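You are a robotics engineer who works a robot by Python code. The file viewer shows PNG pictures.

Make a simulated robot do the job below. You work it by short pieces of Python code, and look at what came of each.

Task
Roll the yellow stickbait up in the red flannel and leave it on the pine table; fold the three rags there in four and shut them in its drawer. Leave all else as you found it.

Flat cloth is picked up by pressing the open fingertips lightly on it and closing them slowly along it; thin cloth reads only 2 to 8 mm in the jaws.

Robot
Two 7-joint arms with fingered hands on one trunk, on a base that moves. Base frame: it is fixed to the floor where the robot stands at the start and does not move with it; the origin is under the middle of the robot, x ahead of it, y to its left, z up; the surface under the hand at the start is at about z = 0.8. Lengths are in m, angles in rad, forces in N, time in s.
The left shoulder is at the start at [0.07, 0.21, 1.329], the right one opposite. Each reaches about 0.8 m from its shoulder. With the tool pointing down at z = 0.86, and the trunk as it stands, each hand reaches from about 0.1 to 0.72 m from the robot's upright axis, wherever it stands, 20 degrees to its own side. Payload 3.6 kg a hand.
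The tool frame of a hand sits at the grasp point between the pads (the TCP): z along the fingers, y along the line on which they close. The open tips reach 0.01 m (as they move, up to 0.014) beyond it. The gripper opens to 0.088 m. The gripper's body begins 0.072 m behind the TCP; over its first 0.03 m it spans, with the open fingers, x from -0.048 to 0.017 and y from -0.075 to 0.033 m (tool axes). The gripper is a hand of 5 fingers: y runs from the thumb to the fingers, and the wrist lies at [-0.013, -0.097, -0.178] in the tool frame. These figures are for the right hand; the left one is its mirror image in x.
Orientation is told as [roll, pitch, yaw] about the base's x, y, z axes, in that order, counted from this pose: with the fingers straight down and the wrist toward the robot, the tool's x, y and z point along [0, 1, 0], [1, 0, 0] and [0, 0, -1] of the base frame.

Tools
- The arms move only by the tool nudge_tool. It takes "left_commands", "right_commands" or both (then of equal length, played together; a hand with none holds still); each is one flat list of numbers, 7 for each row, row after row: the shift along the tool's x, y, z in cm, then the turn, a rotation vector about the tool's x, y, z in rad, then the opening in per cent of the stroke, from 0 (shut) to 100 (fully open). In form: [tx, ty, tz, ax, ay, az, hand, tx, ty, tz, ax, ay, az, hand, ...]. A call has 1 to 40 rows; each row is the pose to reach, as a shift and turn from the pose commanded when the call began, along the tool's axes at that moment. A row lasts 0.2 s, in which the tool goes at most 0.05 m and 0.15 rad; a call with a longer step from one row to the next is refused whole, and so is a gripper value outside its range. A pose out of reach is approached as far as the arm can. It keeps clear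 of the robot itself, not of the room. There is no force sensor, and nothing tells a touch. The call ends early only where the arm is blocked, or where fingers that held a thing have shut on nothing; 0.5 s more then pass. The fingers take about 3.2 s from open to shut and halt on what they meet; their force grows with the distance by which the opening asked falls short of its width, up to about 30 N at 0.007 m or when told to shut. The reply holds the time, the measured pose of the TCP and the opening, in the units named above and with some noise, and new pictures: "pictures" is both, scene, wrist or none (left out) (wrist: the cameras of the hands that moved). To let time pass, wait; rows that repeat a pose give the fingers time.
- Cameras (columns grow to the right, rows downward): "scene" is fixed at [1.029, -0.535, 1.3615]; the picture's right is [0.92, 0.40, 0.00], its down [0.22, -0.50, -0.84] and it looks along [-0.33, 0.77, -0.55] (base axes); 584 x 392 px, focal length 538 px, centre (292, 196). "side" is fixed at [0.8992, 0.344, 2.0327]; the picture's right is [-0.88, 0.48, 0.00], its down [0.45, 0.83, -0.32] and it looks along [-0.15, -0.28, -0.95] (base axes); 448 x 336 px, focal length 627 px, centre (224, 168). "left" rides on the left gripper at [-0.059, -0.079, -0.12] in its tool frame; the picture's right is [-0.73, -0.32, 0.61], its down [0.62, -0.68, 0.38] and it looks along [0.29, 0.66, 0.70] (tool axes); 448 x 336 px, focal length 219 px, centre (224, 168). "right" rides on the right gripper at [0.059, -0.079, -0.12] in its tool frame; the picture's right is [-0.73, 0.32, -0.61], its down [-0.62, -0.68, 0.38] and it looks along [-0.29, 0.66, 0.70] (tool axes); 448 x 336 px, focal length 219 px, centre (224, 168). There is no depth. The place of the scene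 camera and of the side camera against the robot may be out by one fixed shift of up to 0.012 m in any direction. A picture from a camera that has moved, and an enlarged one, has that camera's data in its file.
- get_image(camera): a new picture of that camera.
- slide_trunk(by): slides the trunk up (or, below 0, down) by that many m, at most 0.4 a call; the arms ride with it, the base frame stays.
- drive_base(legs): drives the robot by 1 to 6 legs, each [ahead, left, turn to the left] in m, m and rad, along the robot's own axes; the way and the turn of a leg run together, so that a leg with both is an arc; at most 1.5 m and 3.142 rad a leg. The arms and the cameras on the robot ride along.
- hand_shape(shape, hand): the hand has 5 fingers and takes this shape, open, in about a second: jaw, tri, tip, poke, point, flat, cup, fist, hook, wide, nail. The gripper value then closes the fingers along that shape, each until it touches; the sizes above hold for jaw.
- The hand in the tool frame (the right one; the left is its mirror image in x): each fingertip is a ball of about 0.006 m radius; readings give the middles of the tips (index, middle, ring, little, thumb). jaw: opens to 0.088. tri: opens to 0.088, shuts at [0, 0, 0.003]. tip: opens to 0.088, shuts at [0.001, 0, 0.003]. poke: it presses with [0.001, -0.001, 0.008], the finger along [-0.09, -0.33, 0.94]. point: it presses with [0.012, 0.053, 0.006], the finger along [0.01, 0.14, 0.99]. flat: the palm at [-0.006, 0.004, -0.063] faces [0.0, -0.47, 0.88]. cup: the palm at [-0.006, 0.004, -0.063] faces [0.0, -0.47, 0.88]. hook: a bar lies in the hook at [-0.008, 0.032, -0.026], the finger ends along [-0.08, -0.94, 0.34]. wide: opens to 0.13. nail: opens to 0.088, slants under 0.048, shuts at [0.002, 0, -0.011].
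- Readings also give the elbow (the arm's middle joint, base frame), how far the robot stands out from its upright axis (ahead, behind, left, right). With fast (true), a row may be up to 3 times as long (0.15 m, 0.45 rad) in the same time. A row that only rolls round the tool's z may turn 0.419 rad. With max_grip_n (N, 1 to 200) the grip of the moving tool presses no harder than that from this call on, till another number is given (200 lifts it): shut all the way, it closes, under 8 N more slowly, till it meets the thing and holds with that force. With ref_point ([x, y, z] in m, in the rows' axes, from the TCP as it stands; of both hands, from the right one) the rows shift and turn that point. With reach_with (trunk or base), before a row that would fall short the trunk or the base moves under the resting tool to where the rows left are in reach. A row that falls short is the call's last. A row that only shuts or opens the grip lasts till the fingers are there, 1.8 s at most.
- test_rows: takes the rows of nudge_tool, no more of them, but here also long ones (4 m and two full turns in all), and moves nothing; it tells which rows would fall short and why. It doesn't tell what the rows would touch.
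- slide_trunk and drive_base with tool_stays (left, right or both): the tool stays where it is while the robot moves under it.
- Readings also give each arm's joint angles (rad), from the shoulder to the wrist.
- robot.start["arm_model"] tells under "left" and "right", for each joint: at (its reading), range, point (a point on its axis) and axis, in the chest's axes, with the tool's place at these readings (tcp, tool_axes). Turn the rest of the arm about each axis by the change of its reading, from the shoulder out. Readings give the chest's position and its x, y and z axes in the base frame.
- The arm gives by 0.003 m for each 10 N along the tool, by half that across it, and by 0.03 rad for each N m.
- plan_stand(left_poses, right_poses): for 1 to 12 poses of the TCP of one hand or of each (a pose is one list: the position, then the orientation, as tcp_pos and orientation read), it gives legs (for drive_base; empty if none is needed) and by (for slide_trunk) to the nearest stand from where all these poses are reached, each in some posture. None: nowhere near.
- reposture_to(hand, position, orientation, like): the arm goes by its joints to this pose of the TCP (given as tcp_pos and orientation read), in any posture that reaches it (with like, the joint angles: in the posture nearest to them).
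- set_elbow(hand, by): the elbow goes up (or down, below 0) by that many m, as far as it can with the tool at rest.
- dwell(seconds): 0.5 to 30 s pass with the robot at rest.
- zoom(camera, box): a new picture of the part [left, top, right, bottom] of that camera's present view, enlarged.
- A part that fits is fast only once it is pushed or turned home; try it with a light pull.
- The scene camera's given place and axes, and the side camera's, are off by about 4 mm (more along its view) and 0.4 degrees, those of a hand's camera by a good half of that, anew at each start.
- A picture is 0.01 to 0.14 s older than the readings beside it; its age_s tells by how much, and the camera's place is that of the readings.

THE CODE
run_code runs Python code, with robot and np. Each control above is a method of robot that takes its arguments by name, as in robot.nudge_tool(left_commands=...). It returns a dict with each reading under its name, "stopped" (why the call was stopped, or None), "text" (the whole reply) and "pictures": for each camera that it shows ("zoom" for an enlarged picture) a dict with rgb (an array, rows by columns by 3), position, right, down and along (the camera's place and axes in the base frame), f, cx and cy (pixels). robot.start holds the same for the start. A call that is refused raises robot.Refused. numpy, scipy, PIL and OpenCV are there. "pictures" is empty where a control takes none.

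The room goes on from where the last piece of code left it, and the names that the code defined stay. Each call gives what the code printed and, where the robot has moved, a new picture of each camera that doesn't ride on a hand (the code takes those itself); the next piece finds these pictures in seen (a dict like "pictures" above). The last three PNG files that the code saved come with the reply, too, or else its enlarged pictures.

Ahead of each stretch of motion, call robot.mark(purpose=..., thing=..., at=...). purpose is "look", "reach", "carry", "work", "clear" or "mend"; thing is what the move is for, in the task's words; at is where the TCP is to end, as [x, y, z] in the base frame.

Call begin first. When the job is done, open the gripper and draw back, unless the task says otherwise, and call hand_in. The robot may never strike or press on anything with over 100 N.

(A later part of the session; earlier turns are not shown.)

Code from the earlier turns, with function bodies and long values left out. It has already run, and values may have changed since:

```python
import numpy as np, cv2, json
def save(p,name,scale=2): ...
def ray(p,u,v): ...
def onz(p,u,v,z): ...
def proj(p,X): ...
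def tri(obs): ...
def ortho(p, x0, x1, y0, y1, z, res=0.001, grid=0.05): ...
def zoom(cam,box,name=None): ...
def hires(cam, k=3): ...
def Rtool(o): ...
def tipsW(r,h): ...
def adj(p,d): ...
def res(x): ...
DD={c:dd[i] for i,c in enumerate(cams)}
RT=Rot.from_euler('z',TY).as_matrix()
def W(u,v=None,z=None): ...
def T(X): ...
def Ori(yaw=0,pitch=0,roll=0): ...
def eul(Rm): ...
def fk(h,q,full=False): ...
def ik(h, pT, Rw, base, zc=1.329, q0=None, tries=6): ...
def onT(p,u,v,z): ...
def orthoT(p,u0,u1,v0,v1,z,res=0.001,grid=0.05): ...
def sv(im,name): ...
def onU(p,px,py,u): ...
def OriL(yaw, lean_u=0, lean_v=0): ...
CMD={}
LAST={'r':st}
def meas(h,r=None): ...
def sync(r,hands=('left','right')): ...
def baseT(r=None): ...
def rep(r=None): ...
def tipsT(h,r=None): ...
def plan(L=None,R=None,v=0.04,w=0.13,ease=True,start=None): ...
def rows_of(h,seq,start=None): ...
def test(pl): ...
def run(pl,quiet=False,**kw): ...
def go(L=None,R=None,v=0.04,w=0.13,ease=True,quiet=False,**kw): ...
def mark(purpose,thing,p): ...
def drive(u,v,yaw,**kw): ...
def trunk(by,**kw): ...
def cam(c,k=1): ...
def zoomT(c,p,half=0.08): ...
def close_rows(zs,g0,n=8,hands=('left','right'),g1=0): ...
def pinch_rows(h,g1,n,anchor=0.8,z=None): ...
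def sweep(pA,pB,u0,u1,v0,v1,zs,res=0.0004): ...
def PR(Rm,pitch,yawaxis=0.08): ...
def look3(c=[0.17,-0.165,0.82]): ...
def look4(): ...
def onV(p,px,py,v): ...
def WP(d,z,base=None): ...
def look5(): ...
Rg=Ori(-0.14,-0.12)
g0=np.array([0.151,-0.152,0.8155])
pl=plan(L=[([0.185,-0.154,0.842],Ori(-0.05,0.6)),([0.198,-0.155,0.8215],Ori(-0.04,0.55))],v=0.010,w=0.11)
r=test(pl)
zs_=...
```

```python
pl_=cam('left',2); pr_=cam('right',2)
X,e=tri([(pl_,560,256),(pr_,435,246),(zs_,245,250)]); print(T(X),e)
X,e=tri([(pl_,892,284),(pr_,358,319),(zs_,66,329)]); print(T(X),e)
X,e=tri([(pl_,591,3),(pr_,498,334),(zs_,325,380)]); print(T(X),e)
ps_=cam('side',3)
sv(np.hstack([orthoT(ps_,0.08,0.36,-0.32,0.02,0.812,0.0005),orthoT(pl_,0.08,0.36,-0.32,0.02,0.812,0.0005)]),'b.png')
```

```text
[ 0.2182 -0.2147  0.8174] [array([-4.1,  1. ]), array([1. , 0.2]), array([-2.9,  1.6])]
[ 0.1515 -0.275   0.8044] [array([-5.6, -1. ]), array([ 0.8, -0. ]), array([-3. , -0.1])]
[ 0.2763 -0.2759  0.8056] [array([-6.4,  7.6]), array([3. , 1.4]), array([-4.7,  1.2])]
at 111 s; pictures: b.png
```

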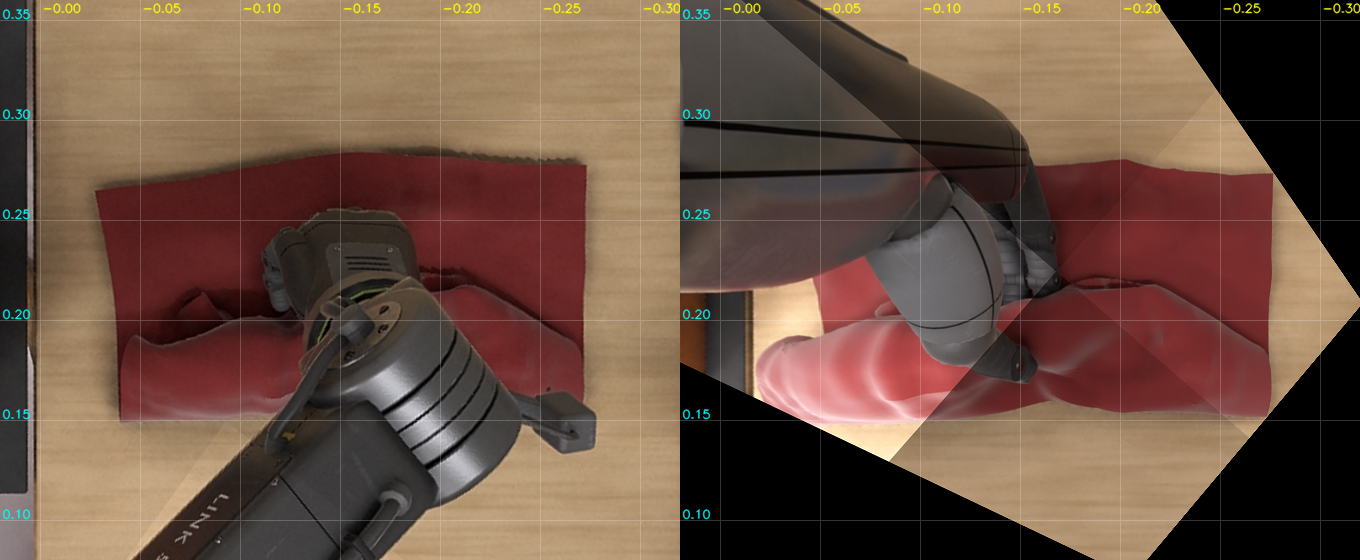

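```python
mark('mend','red flannel',[0.132,-0.153,0.82])
pl=plan(L=[([0.19,-0.155,0.834],Ori(-0.12,0.45)),([0.145,-0.153,0.833],Ori(-0.27,-0.2)),([0.131,-0.153,0.8205],Ori(-0.29,-0.4))],v=0.012,w=0.11)
r=test(pl)
if 'every row' in r['text']:
    run(pl); print(tipsT('left'))
    sv(cam('right',2)['rgb'],'a.png'); zs_=adj(zoom('scene',[185,185,330,305],'c.png'),DD['scene']); sv(orthoT(cam('side',3),0.04,0.36,-0.32,0.02,0.812,0.0005),'b.png')
```

```text
11 rows: every row is in reach
left fingertips at the last pose, as now bent (base frame): [[0.642, 0.077, 0.821], [0.643, 0.092, 0.82], [0.639, 0.107, 0.822], [0.637, 0.119, 0.831], [0.61, 0.085, 0.808]]
t 113.9 stopped None base [-0.3475 -0.2318  0.007 ] chest z 1.1991
  left [ 0.1316 -0.1525  0.8188] rpy [ 0.002 -0.4   -0.288] w 0.0155 err mm [ 0.6  0.5 -1.7] ang 0.003 q [ 1.    0.75 -1.81  2.   -0.26 -1.03  1.68]
  right [ 0.1182 -0.36    0.8903] rpy [ 0.003 -0.051  0.899] w 0.0 err mm [-1.8 -0.   0.3] ang 0.003 q [ 1.6   0.95 -2.07  2.04  1.03 -0.48  0.48]
[[ 0.1443 -0.1613  0.821 ]
 [ 0.1476 -0.1466  0.8201]
 [ 0.1452 -0.131   0.8218]
 [ 0.1453 -0.1184  0.8304]
 [ 0.1142 -0.149   0.8084]]
at 114 s; pictures: scene, side, a.png, c.png, b.png
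```

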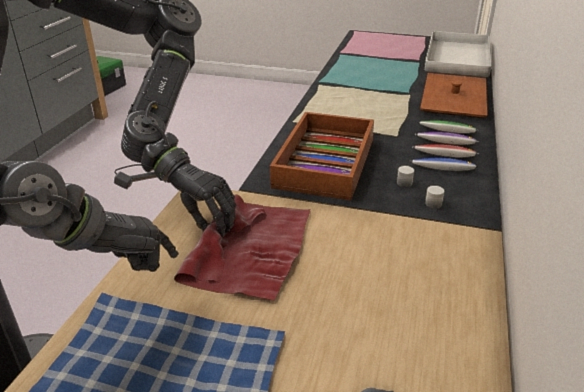

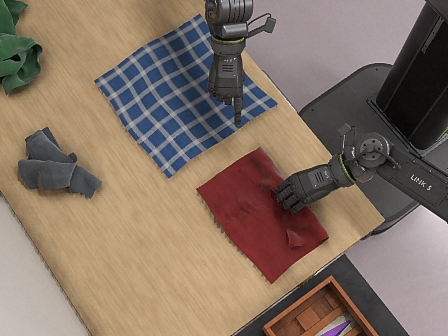

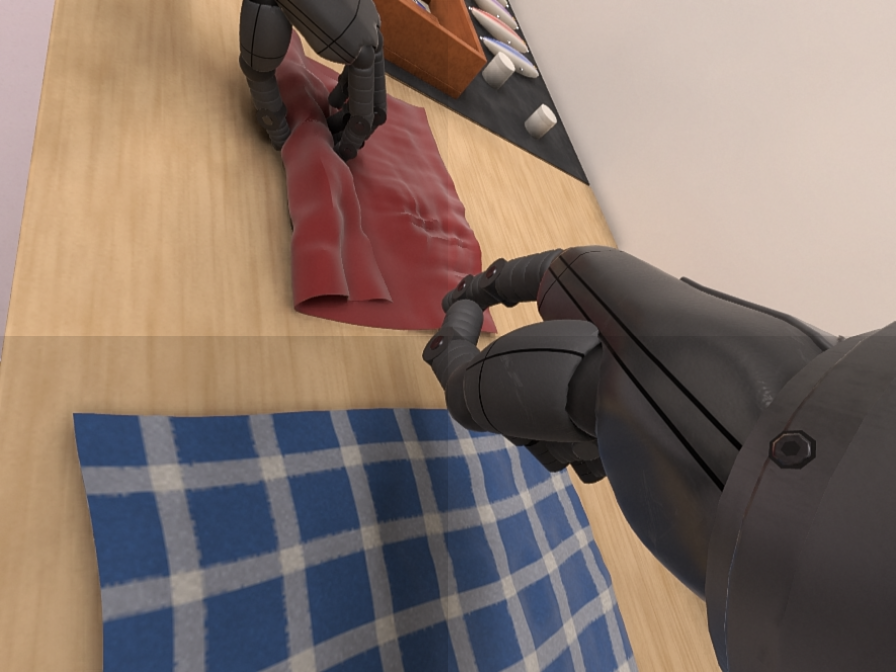

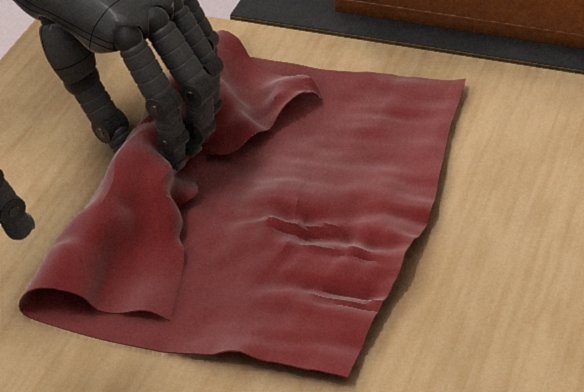

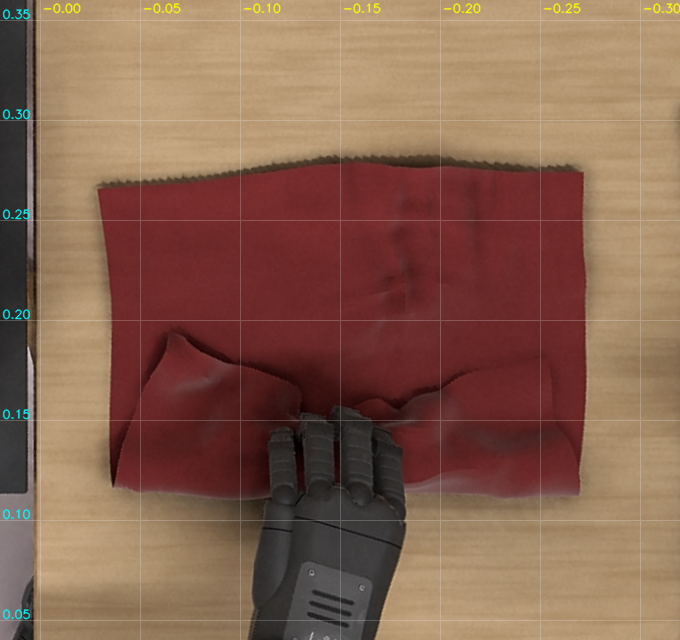

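```python
Rc=CMD['left'][1]
mark('work','red flannel',[0.147,-0.153,0.8205])
pl=plan(L=[([0.139,-0.153,0.8165],PR(Rc,0.42,0)),([0.147,-0.153,0.8205],PR(Rc,0.88,0))],v=0.01,w=0.11)
r=test(pl)
if 'every row' in r['text']:
    run(pl); print(tipsT('left'))
    sv(cam('right',2)['rgb'],'a.png'); zs_=adj(zoom('scene',[185,185,330,305],'c.png'),DD['scene']); sv(cam('left',2)['rgb'],'b.png')
```

```text
10 rows: every row is in reach
left fingertips at the last pose, as now bent (base frame): [[0.655, 0.079, 0.81], [0.654, 0.094, 0.808], [0.652, 0.109, 0.81], [0.657, 0.122, 0.816], [0.624, 0.087, 0.825]]
t 116.9 stopped None base [-0.3475 -0.2318  0.007 ] chest z 1.2008
  left [ 0.1476 -0.1528  0.8184] rpy [-0.246  0.447 -0.294] w 0.0152 err mm [ 0.6  0.2 -2.1] ang 0.002 q [ 1.36  0.55 -1.87  1.53  1.4  -0.87  0.86]
  right [ 0.1184 -0.36    0.8903] rpy [ 0.003 -0.051  0.899] w 0.0 err mm [-1.6 -0.   0.3] ang 0.003 q [ 1.6   0.95 -2.07  2.04  1.02 -0.48  0.48]
[[ 0.1574 -0.1615  0.81  ]
 [ 0.1587 -0.1469  0.8068]
 [ 0.1586 -0.1313  0.8097]
 [ 0.1652 -0.1186  0.8152]
 [ 0.1285 -0.1492  0.8251]]
at 117 s; pictures: scene, side, a.png, c.png, b.png
```

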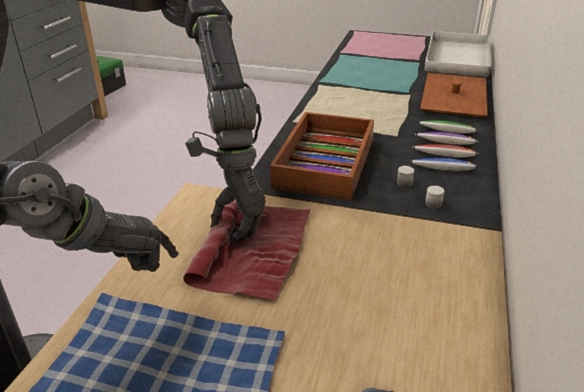

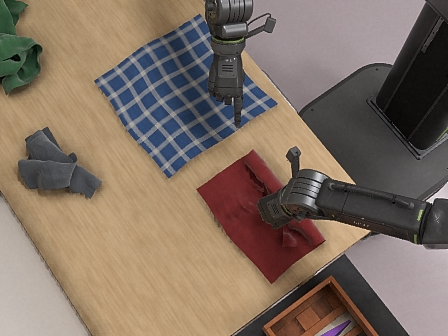

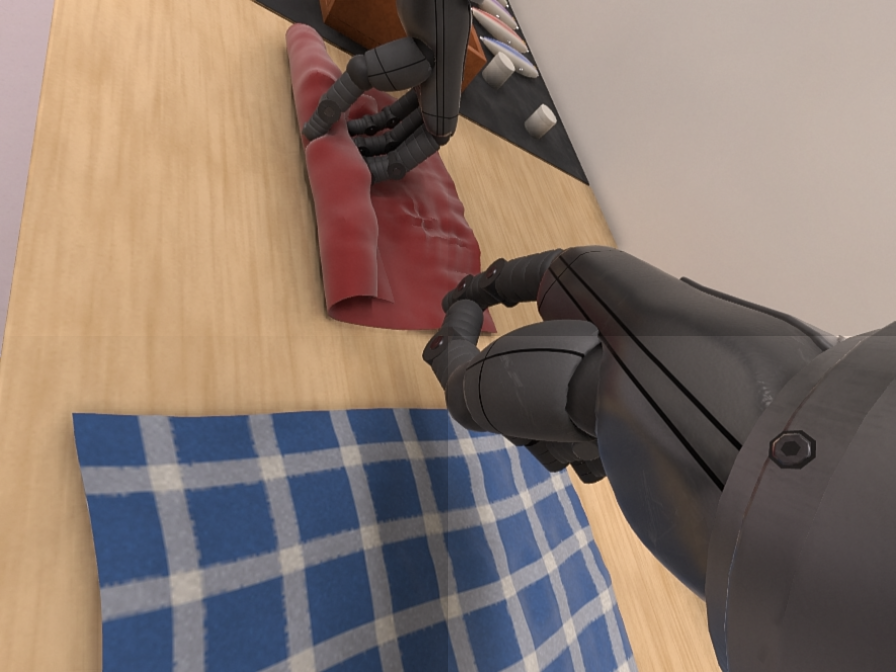

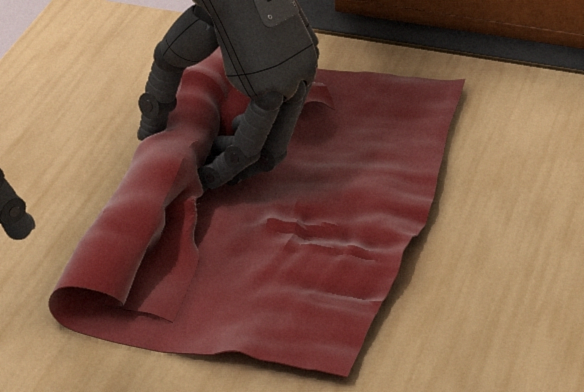

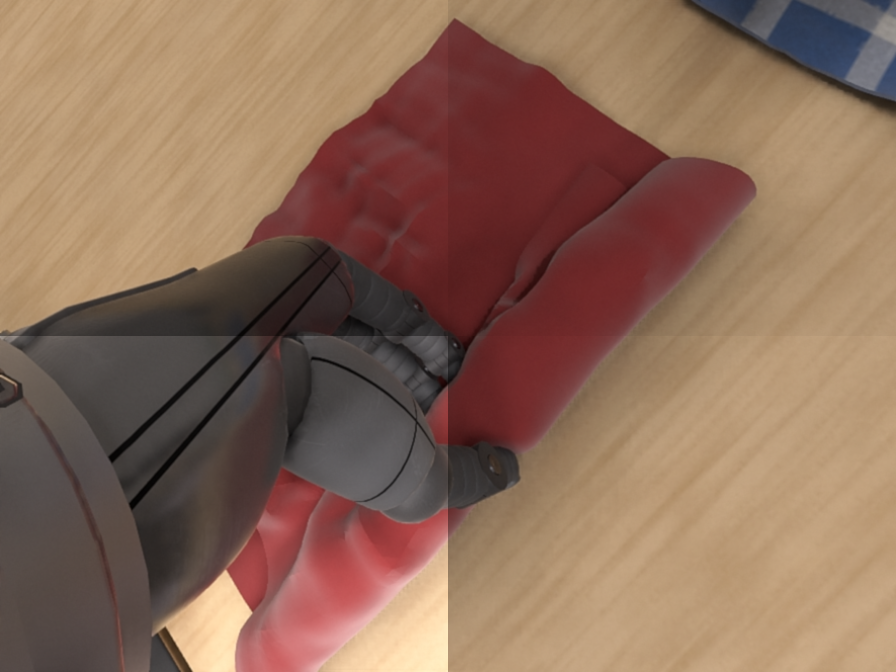

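```python
def bytip(tip_pos,Rm,g,which='thumb'):
    y=0.006+0.044*g/100
    off=np.array([0,-y,0.003]) if which=='thumb' else np.array([0.002,y,0.003])
    return (np.array(tip_pos)-RT.T@Rm@off,Rm,g)
Rb=Ori(-0.25)
vv=-0.152
seq=[((0.131,vv+0.002,0.8268),0.38,33),((0.138,vv+0.001,0.8255),0.2,48),((0.150,vv,0.8275),0.05,60),((0.162,vv,0.8283),0,60),((0.174,vv,0.8273),0,60),((0.183,vv,0.825),0,60)]
L=[bytip(p_,PR(Rb,a,0),g) for p_,a,g in seq]
mark('work','red flannel',L[-1][0])
pl=plan(L=L,v=0.007,w=0.08,ease=False)
r=test(pl)
if 'every row' in r['text']:
    run(pl); print(tipsT('left'))
    sv(cam('right',2)['rgb'],'a.png'); zs_=adj(zoom('scene',[185,185,330,305],'c.png'),DD['scene']); sv(cam('left',2)['rgb'],'b.png')
```

```text
15 rows: every row is in reach
left fingertips at the last pose, as now bent (base frame): [[0.725, 0.081, 0.822], [0.725, 0.097, 0.822], [0.722, 0.111, 0.826], [0.724, 0.123, 0.836], [0.691, 0.089, 0.823]]
t 120.4 stopped None base [-0.3475 -0.2318  0.007 ] chest z 1.1998
  left [ 0.2145 -0.16    0.8288] rpy [ 0.004  0.009 -0.25 ] w 0.0531 err mm [ 0.1 -0.   0.8] ang 0.01 q [ 1.39  0.5  -1.94  1.6   0.68 -0.83  1.31]
  right [ 0.1179 -0.3602  0.8903] rpy [ 0.003 -0.052  0.898] w 0.0 err mm [-2.1 -0.2  0.3] ang 0.004 q [ 1.6   0.95 -2.07  2.03  1.02 -0.48  0.48]
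[[ 0.2445 -0.1723  0.8257]
 [ 0.2482 -0.1582  0.8256]
 [ 0.2515 -0.1449  0.8281]
 [ 0.2568 -0.1333  0.8383]
 [ 0.1805 -0.1517  0.8271]]
at 121 s; pictures: scene, side, a.png, c.png, b.png
```

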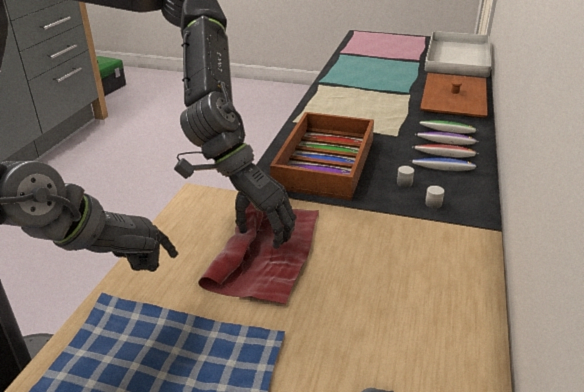

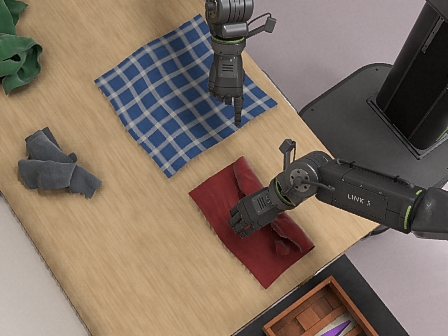

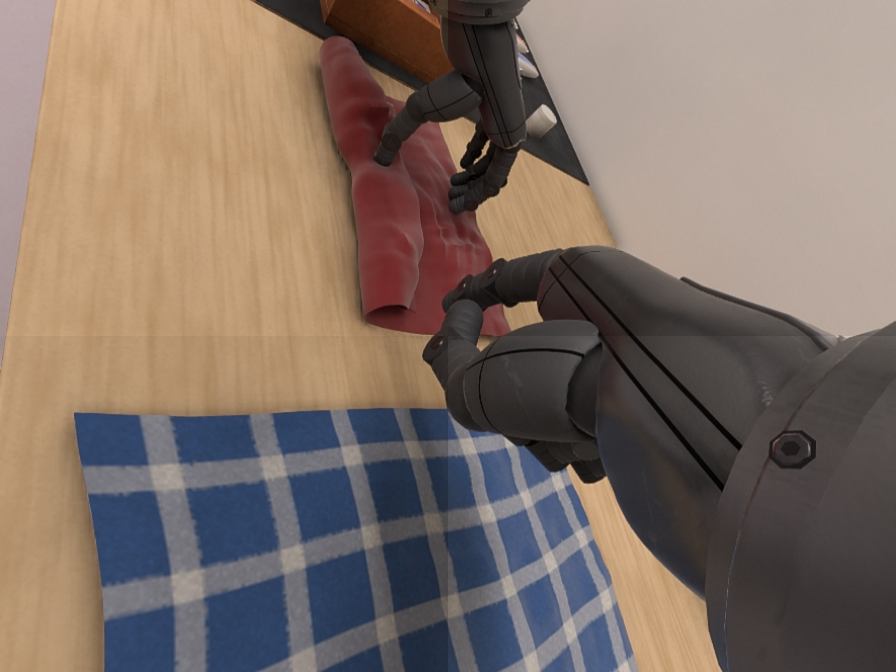

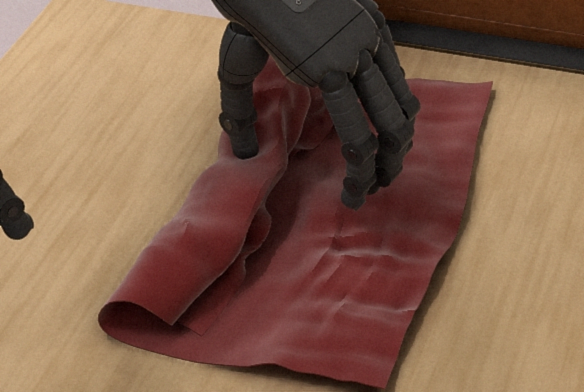

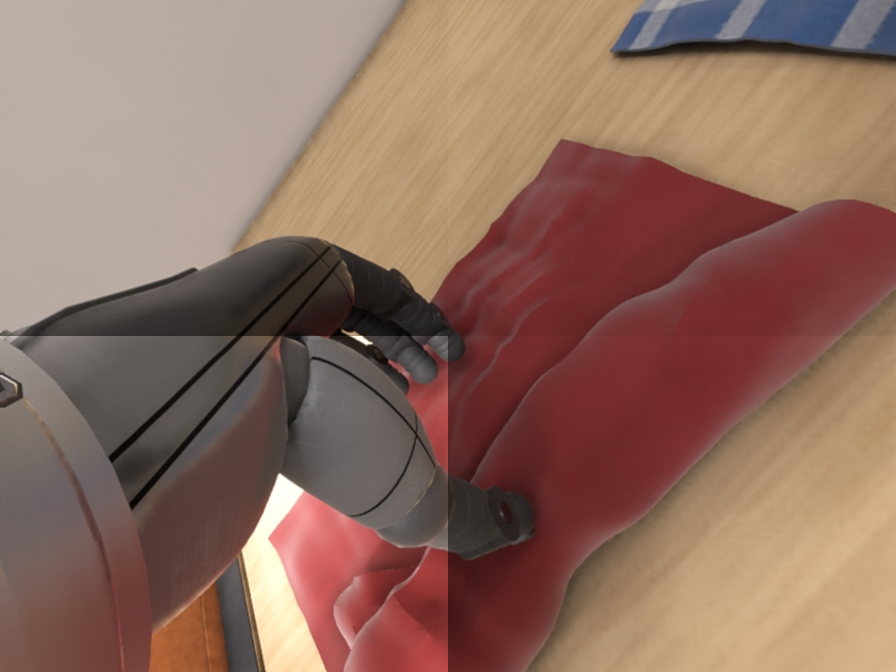

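```python
o1=orthoT(cam('side',3),0.08,0.36,-0.32,0.02,0.815,0.0005)
seq=[((0.194,vv,0.8255),0,60),((0.205,vv,0.824),0,60)]
L=[bytip(p_,PR(Rb,a,0),g) for p_,a,g in seq]
go(L=L,v=0.007,ease=False); print(tipsT('left'))
o2=orthoT(cam('side',3),0.08,0.36,-0.32,0.02,0.815,0.0005)
sv(np.hstack([o1,o2]),'b.png'); sv(cam('right',2)['rgb'],'a.png'); zs_=adj(zoom('scene',[205,185,340,305],'c.png'),DD['scene'])
```

```text
t 122.0 stopped None base [-0.3474 -0.2318  0.007 ] chest z 1.1998
  left [ 0.2381 -0.1597  0.8279] rpy [ 0.004  0.009 -0.248] w 0.0475 err mm [1.7 0.3 0.9] ang 0.01 q [ 1.39  0.46 -1.93  1.49  0.75 -0.78  1.24]
  right [ 0.1183 -0.3602  0.8901] rpy [ 0.004 -0.051  0.899] w 0.0 err mm [-1.7 -0.2  0.1] ang 0.004 q [ 1.6   0.95 -2.07  2.04  1.02 -0.48  0.48]
[[ 0.2681 -0.1719  0.8248]
 [ 0.2718 -0.1578  0.8247]
 [ 0.2751 -0.1445  0.8272]
 [ 0.2804 -0.1329  0.8374]
 [ 0.2135 -0.1513  0.8252]]
at 123 s; pictures: scene, side, b.png, a.png, c.png
```

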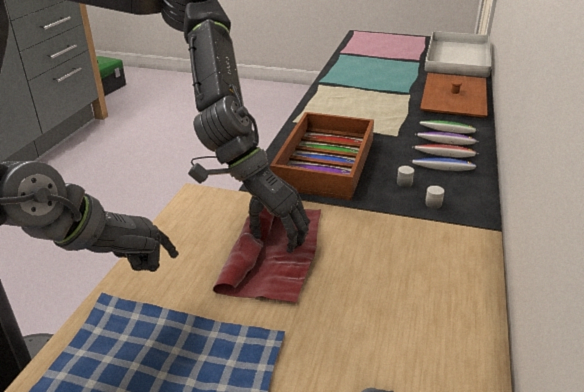

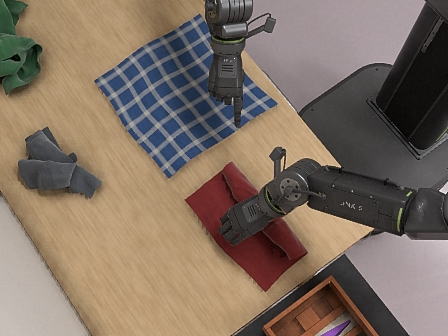

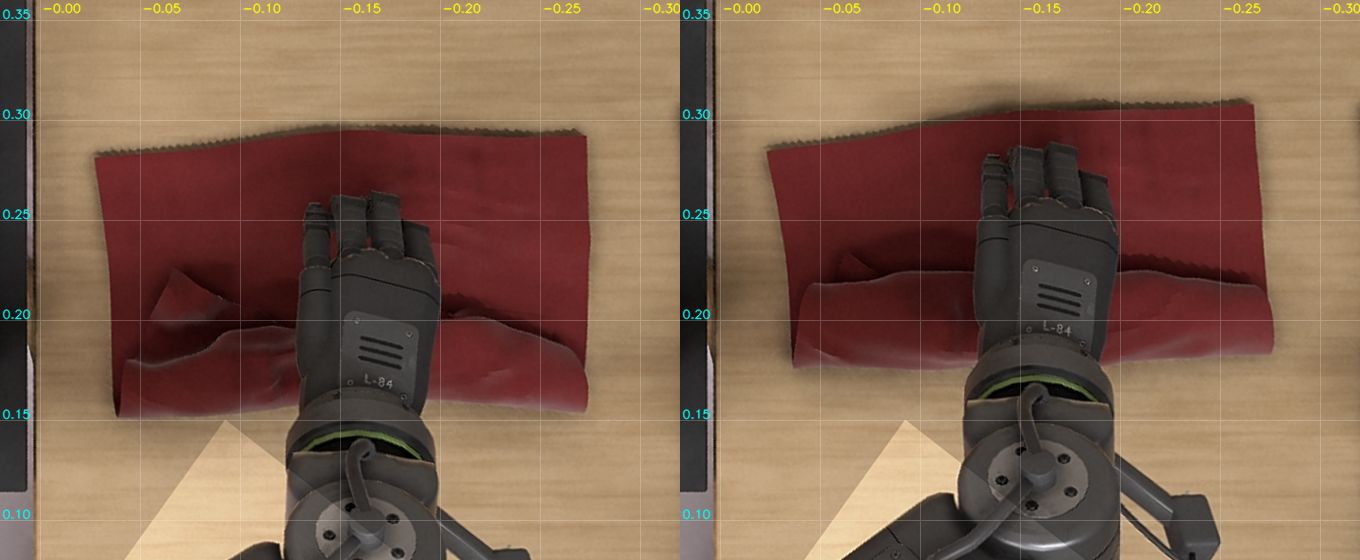

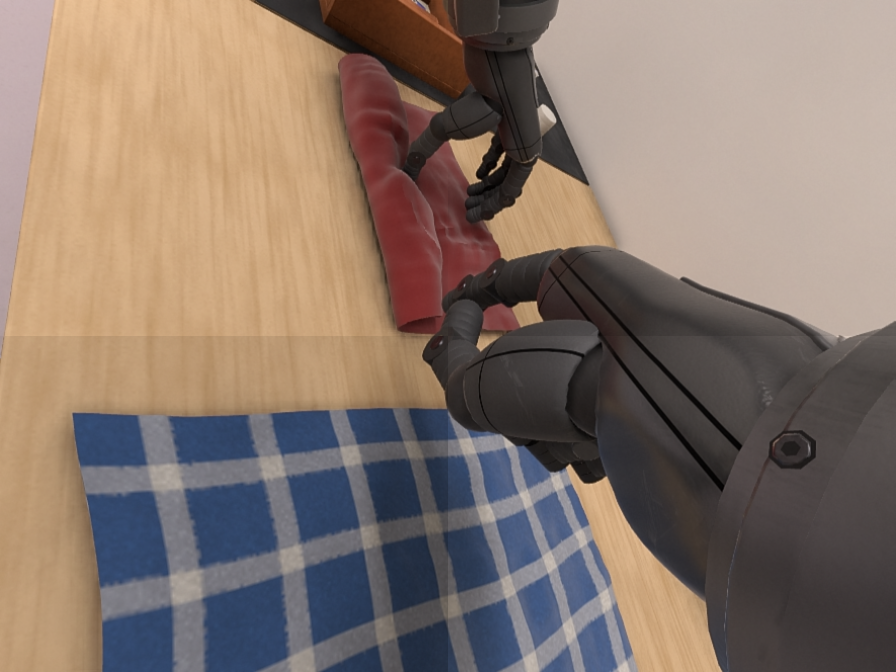

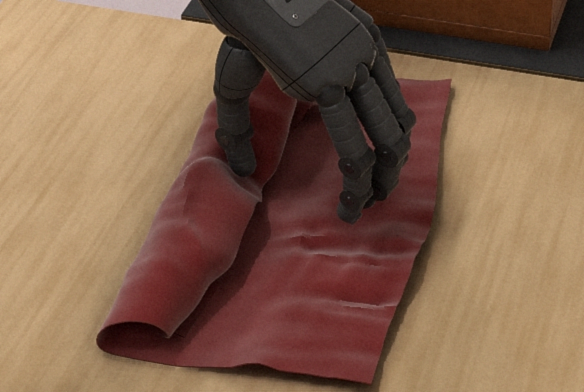

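```python
def stroke(uc,vc,yaw=0.04,ztop=0.8265,travel=0.045,first=None):
    Rs=Ori(yaw,0.08); d=np.array([np.cos(yaw),np.sin(yaw),0]); c=np.array([uc,vc,0])
    def P(s,z): q=c+s*d; q[2]=z; return bytip(q,Rs,70,'f')
    p_=CMD['left'][0]
    L=[(p_+[0.002,0,0.016],),P(-0.022,0.848),P(-0.019,ztop-0.002),P(0.0,ztop),P(travel,ztop),P(travel+0.014,ztop-0.002)]
    mark('work','red flannel',L[-1][0])
    return plan(L=L,v=[0.014,0.03,0.014,0.008,0.008,0.008],ease=False)
pl=stroke(0.2015,-0.155)
r=test(pl)
if 'every row' in r['text']:
    run(pl); print(tipsT('left'))
    o1=orthoT(cam('side',3),0.12,0.42,-0.32,0.02,0.815,0.0005)
    sv(o1,'b.png'); sv(cam('right',2)['rgb'],'a.png'); zs_=adj(zoom('scene',[215,185,350,310],'c.png'),DD['scene'])
```

```text
16 rows: every row is in reach
left fingertips at the last pose, as now bent (base frame): [[0.752, 0.094, 0.823], [0.75, 0.108, 0.823], [0.748, 0.121, 0.826], [0.749, 0.135, 0.836], [0.688, 0.088, 0.828]]
t 126.4 stopped None base [-0.3475 -0.2318  0.007 ] chest z 1.1999
  left [ 0.2247 -0.1553  0.8287] rpy [0.004 0.082 0.038] w 0.0617 err mm [ 0.6  0.8 -1.7] ang 0.005 q [ 1.38  0.43 -1.9   1.51  0.79 -1.02  1.47]
  right [ 0.1184 -0.3602  0.8903] rpy [ 0.004 -0.051  0.899] w 0.0 err mm [-1.6 -0.2  0.3] ang 0.004 q [ 1.6   0.95 -2.07  2.04  1.02 -0.48  0.48]
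[[ 0.2618 -0.1582  0.8228]
 [ 0.2613 -0.1457  0.8221]
 [ 0.26   -0.131   0.8257]
 [ 0.2619 -0.1178  0.8372]
 [ 0.1868 -0.1563  0.8291]]
at 126 s; pictures: scene, side, b.png, a.png, c.png
```

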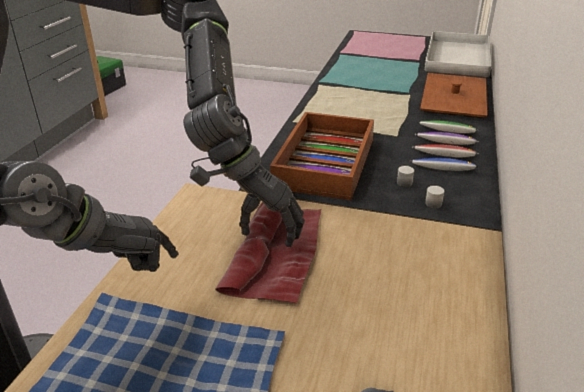

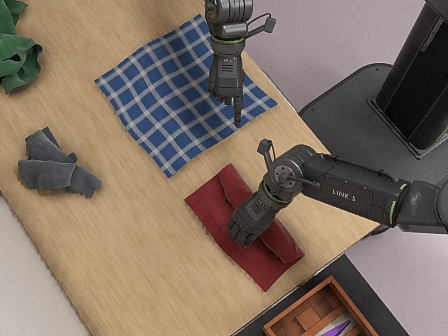

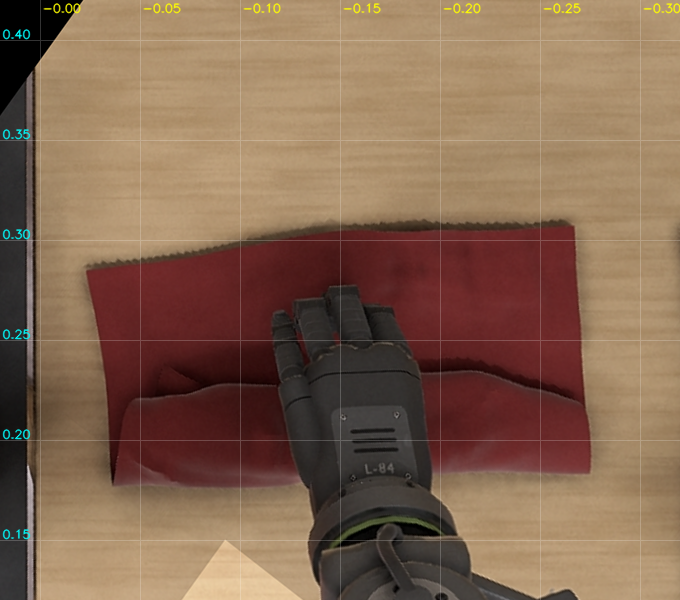

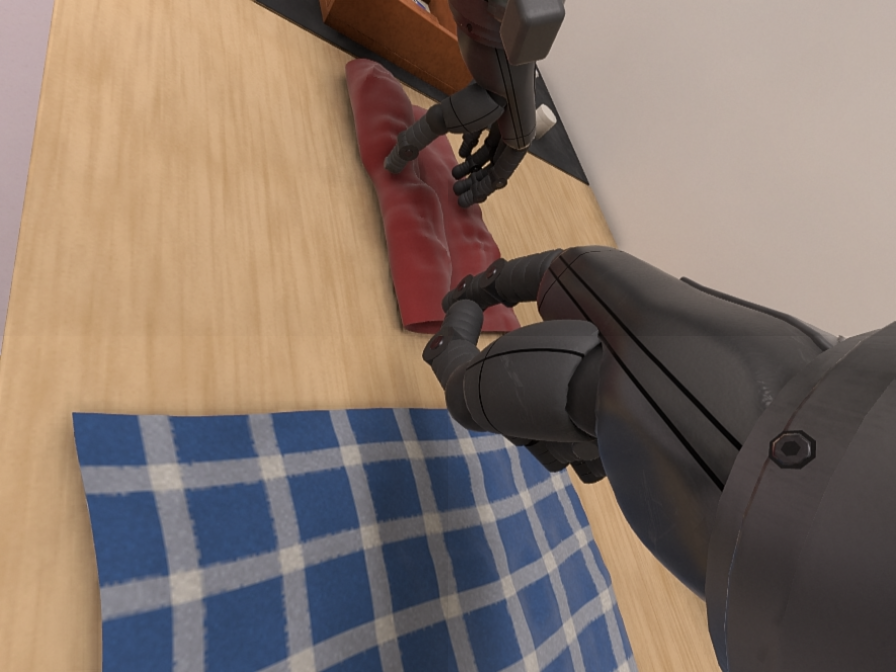

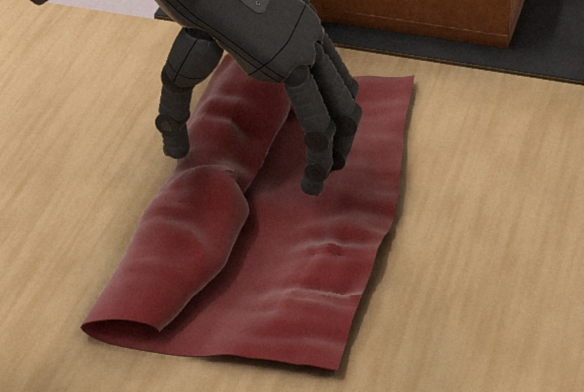

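```python
mark('reach','red flannel',CMD['left'][0])
r=drive(-0.295,-0.45,0,tool_stays='left')
pl_=cam('left',2); sv(pl_['rgb'],'a.png'); zs_=adj(zoom('scene',[205,190,335,310],'c.png'),DD['scene']); sv(cam('right',2)['rgb'],'b.png')
```

```text
t 131.5 stopped None base [-0.2972 -0.4502  0.005 ] chest z 1.1993
  left [ 0.2241 -0.1554  0.8289] rpy [0.002 0.08  0.038] w 0.0617 err mm [0. 0. 0.] ang 0.0 q [ 1.43  1.05 -1.99  1.78  0.75 -0.76  1.23]
  right [ 0.1701 -0.5776  0.8905] rpy [ 0.002 -0.051  0.897] w 0.0 err mm [0. 0. 0.] ang 0.0 q [ 1.6   0.95 -2.07  2.04  1.03 -0.48  0.48]
at 131 s; pictures: scene, side, a.png, c.png, b.png
```

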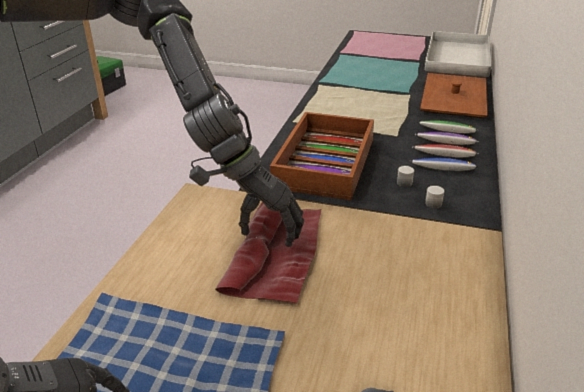

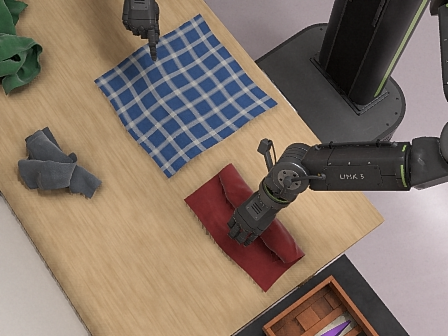

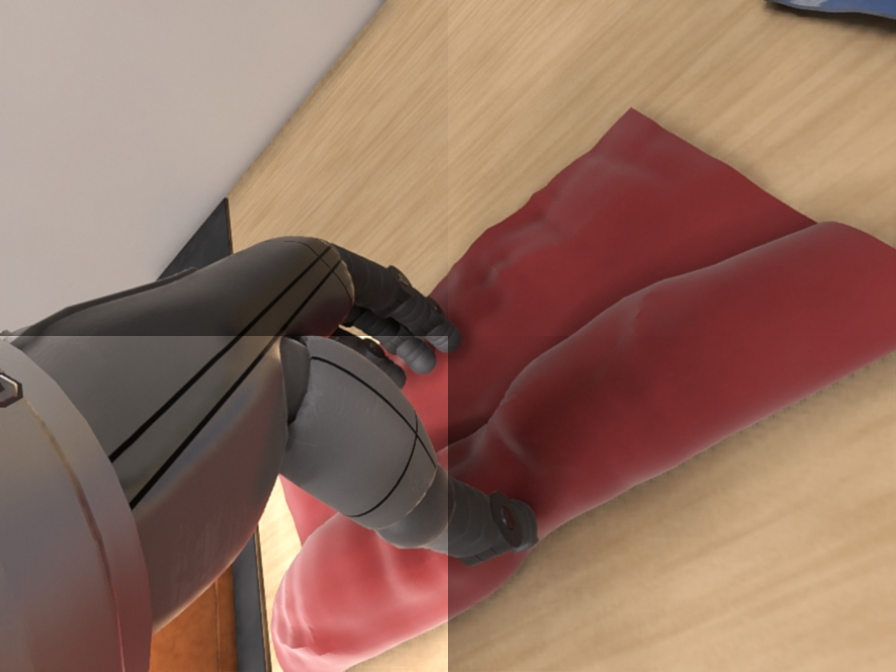

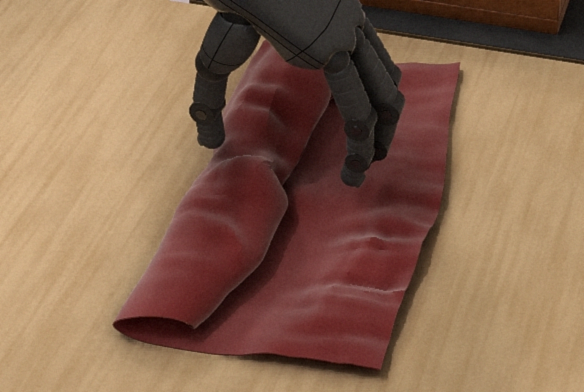

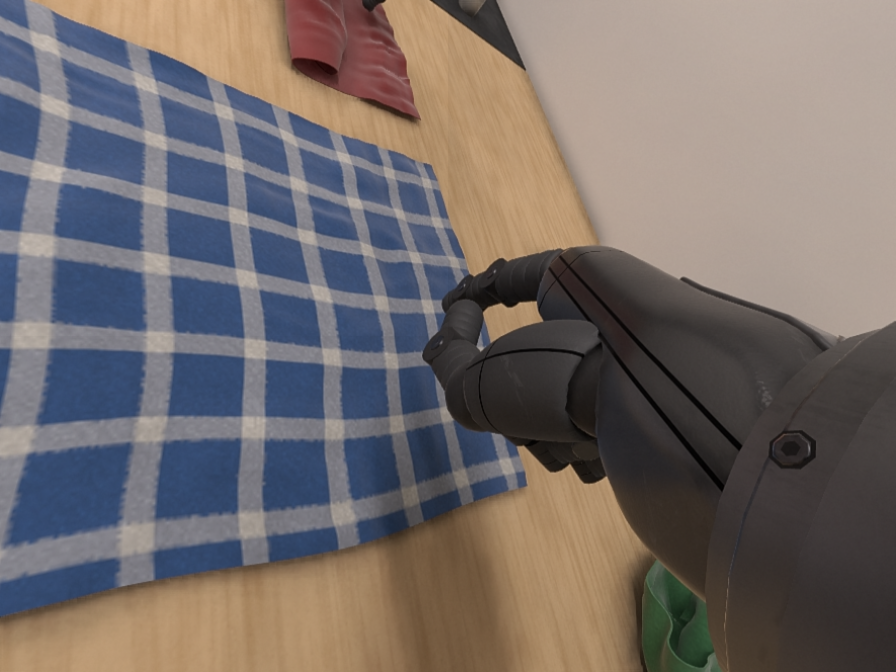

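```python
for a,b in [((640,292),(266,257)),((497,410),(283,187)),((512,378),(288,204))]:
    X,e=tri([(pl_,*a),(zs_,*b)]); print(T(X),e)
Rs=Ori(-0.1,0.0)
L=[bytip((0.197,-0.156,0.838),Rs,65),bytip((0.209,-0.156,0.836),Rs,65),bytip((0.210,-0.156,0.8255),Rs,65)]
mark('work','red flannel',L[-1][0])
go(L=L,v=[0.012,0.01,0.006],ease=False); print(tipsT('left'))
sv(cam('left',2)['rgb'],'a.png'); zs_=adj(zoom('scene',[205,190,335,310],'c.png'),DD['scene'])
```

```text
[ 0.2341 -0.2255  0.8138] [array([-12.6,  -3.2]), array([-7.5,  4.4])]
[ 0.2263 -0.163   0.8099] [array([2.7, 0.6]), array([ 1.6, -1.4])]
[ 0.2331 -0.1747  0.81  ] [array([4. , 0.9]), array([ 2.3, -2. ])]
t 132.9 stopped None base [-0.2972 -0.4501  0.005 ] chest z 1.1994
  left [ 0.2445 -0.1601  0.8295] rpy [ 0.002  0.005 -0.098] w 0.0574 err mm [ 0.1 -0.6  1. ] ang 0.006 q [ 1.41  1.03 -1.98  1.72  0.71 -0.62  1.12]
  right [ 0.1702 -0.5777  0.8905] rpy [ 0.002 -0.051  0.897] w 0.0 err mm [ 0.1 -0.   0. ] ang 0.0 q [ 1.6   0.95 -2.07  2.04  1.03 -0.48  0.48]
[[ 0.2779 -0.1679  0.8263]
 [ 0.28   -0.1546  0.8249]
 [ 0.2813 -0.1407  0.8297]
 [ 0.2816 -0.1291  0.8394]
 [ 0.2084 -0.1557  0.8276]]
at 133 s; pictures: scene, side, a.png, c.png
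```

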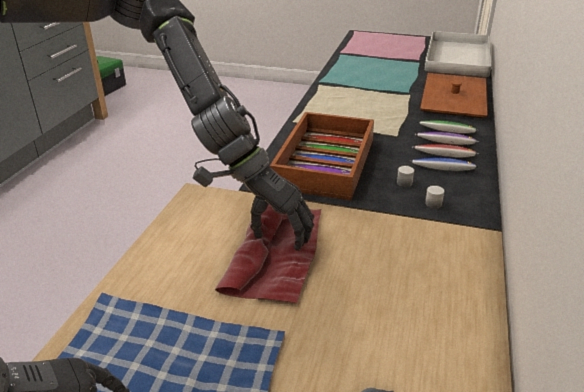

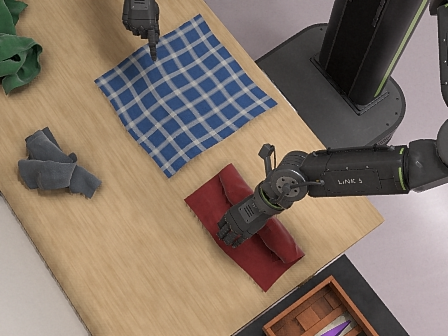

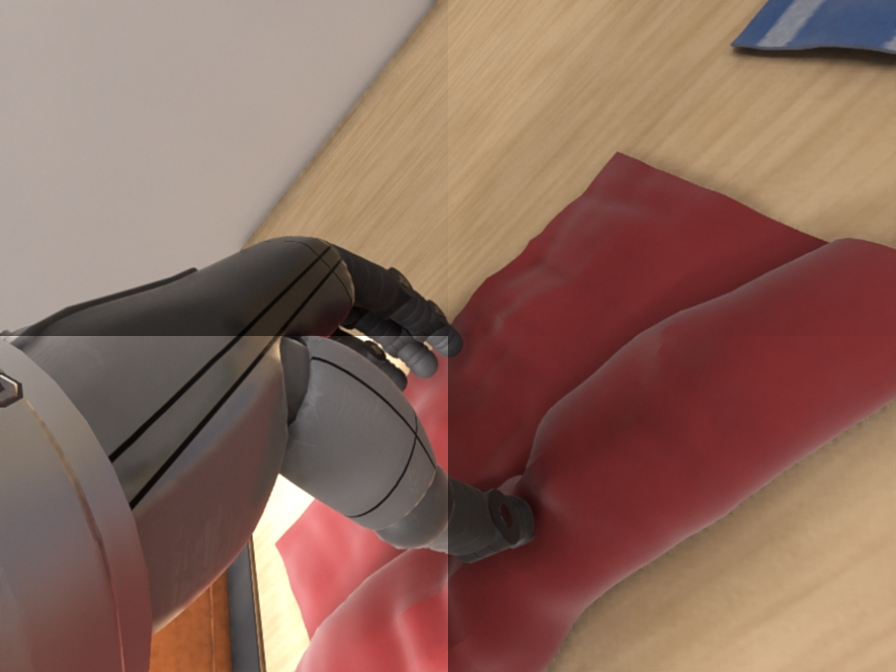

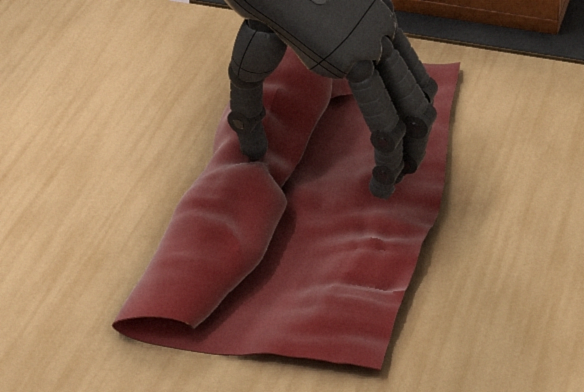

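```python
vv=-0.156
L=[bytip((a,vv,b),Rs,65) for a,b in [(0.221,0.8245),(0.236,0.8235),(0.249,0.8205),(0.256,0.818)]]
mark('work','red flannel',L[-1][0])
go(L=L,v=0.007,ease=False); print(tipsT('left'))
def look6():
    global zs_,pl_
    pl_=cam('left',2); sv(pl_['rgb'],'a.png'); zs_=adj(zoom('scene',[225,190,365,315],'c.png'),DD['scene']); sv(orthoT(cam('side',3),0.14,0.42,-0.32,0.02,0.815,0.0005),'b.png')
look6()
```

```text
t 135.1 stopped None base [-0.2972 -0.4501  0.005 ] chest z 1.2007
  left [ 0.2907 -0.1596  0.8213] rpy [ 0.002  0.003 -0.098] w 0.0564 err mm [ 0.3 -0.1  0.3] ang 0.004 q [ 1.42  0.9  -2.01  1.5   0.86 -0.54  1.02]
  right [ 0.1705 -0.5776  0.8902] rpy [ 0.003 -0.051  0.897] w 0.0 err mm [ 0.4  0.  -0.3] ang 0.001 q [ 1.6   0.95 -2.07  2.04  1.02 -0.48  0.48]
[[ 0.3241 -0.1674  0.8182]
 [ 0.3262 -0.1541  0.8168]
 [ 0.3275 -0.1402  0.8215]
 [ 0.3278 -0.1286  0.8313]
 [ 0.2563 -0.1567  0.8199]]
at 135 s; pictures: scene, side, a.png, c.png, b.png
```

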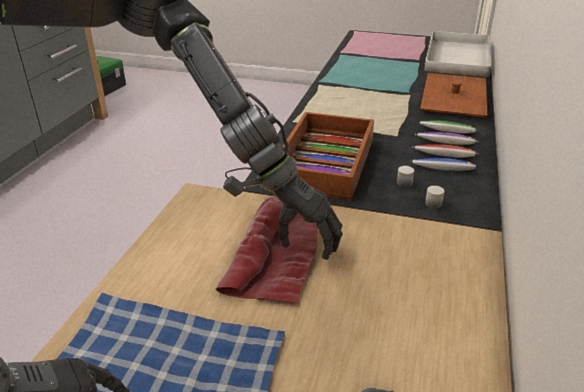

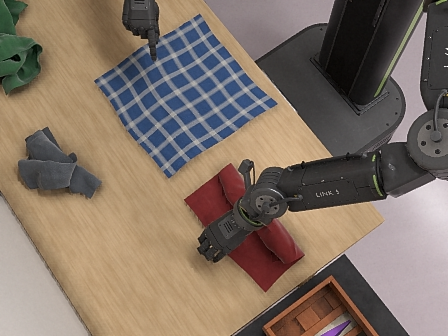

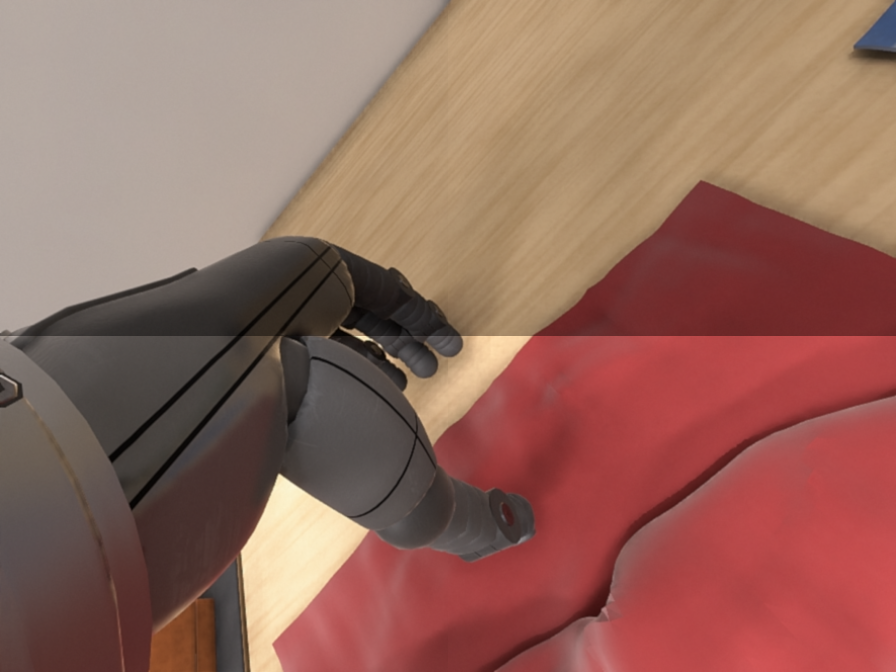

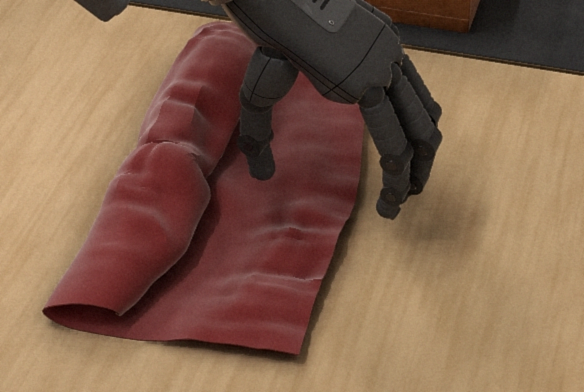

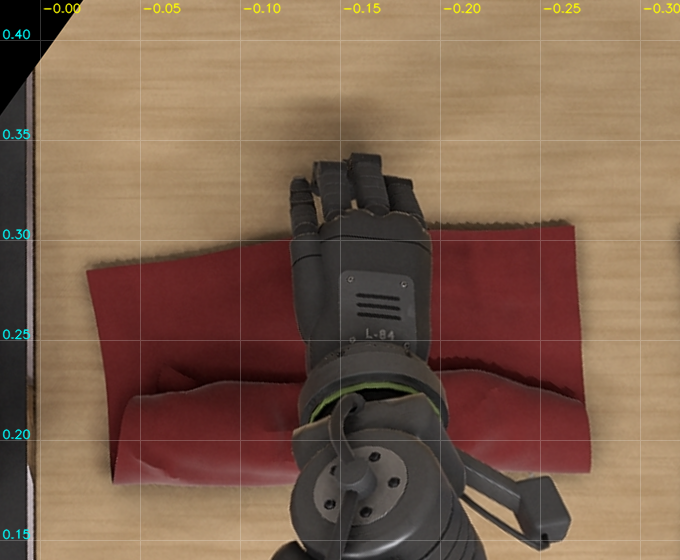

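```python
Rf=Ori(0.05,-0.52); dR=np.array([np.cos(0.05),np.sin(0.05),0])
def flatP(utip,z,vmid=-0.155):
    return (np.array([utip-0.069,vmid-0.0125+0.05*(utip-0.21),z]),Rf,100)
mark('mend','red flannel',flatP(0.203,0.763)[0])
go(L=[([0.285,-0.16,0.845],None,70),([0.19,-0.165,0.865],Ori(0,-0.3),85)],v=[0.02,0.035],quiet=True)
r=robot.hand_shape(shape='flat',hand='left'); LAST['r']=r; CMD['left'][2]=100
pl=plan(L=[flatP(0.200,0.79),flatP(0.203,0.763),flatP(0.223,0.7645),flatP(0.240,0.7642),flatP(0.255,0.7627)],v=[0.03,0.01,0.007,0.007,0.007],ease=False)
r=test(pl)
if 'every row' in r['text']:
    mark('work','red flannel',flatP(0.255,0.7627)[0])
    run(pl); print(tipsT('left')); look6()
```

```text
14 rows: every row is in reach
left fingertips at the last pose, as now bent (base frame): [[0.744, 0.079, 0.817], [0.75, 0.099, 0.816], [0.738, 0.116, 0.818], [0.715, 0.13, 0.818], [0.71, 0.042, 0.819]]
t 141.2 stopped None base [-0.2972 -0.4501  0.005 ] chest z 1.1994
  left [ 0.1851 -0.1663  0.7643] rpy [ 0.007 -0.527  0.049] w 0.0 err mm [-0.9 -1.   1.6] ang 0.01 q [ 0.86  1.04 -1.87  1.82 -0.67 -1.01  2.19]
  right [ 0.17   -0.5777  0.8904] rpy [ 0.002 -0.051  0.897] w 0.0 err mm [-0.  -0.1 -0.1] ang 0.0 q [ 1.6   0.95 -2.07  2.03  1.03 -0.48  0.48]
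[[ 0.2449 -0.1742  0.8248]
 [ 0.253  -0.1542  0.8231]
 [ 0.2444 -0.1365  0.8231]
 [ 0.2221 -0.1189  0.8206]
 [ 0.2078 -0.1995  0.8217]]
at 142 s; pictures: scene, side, a.png, c.png, b.png
```

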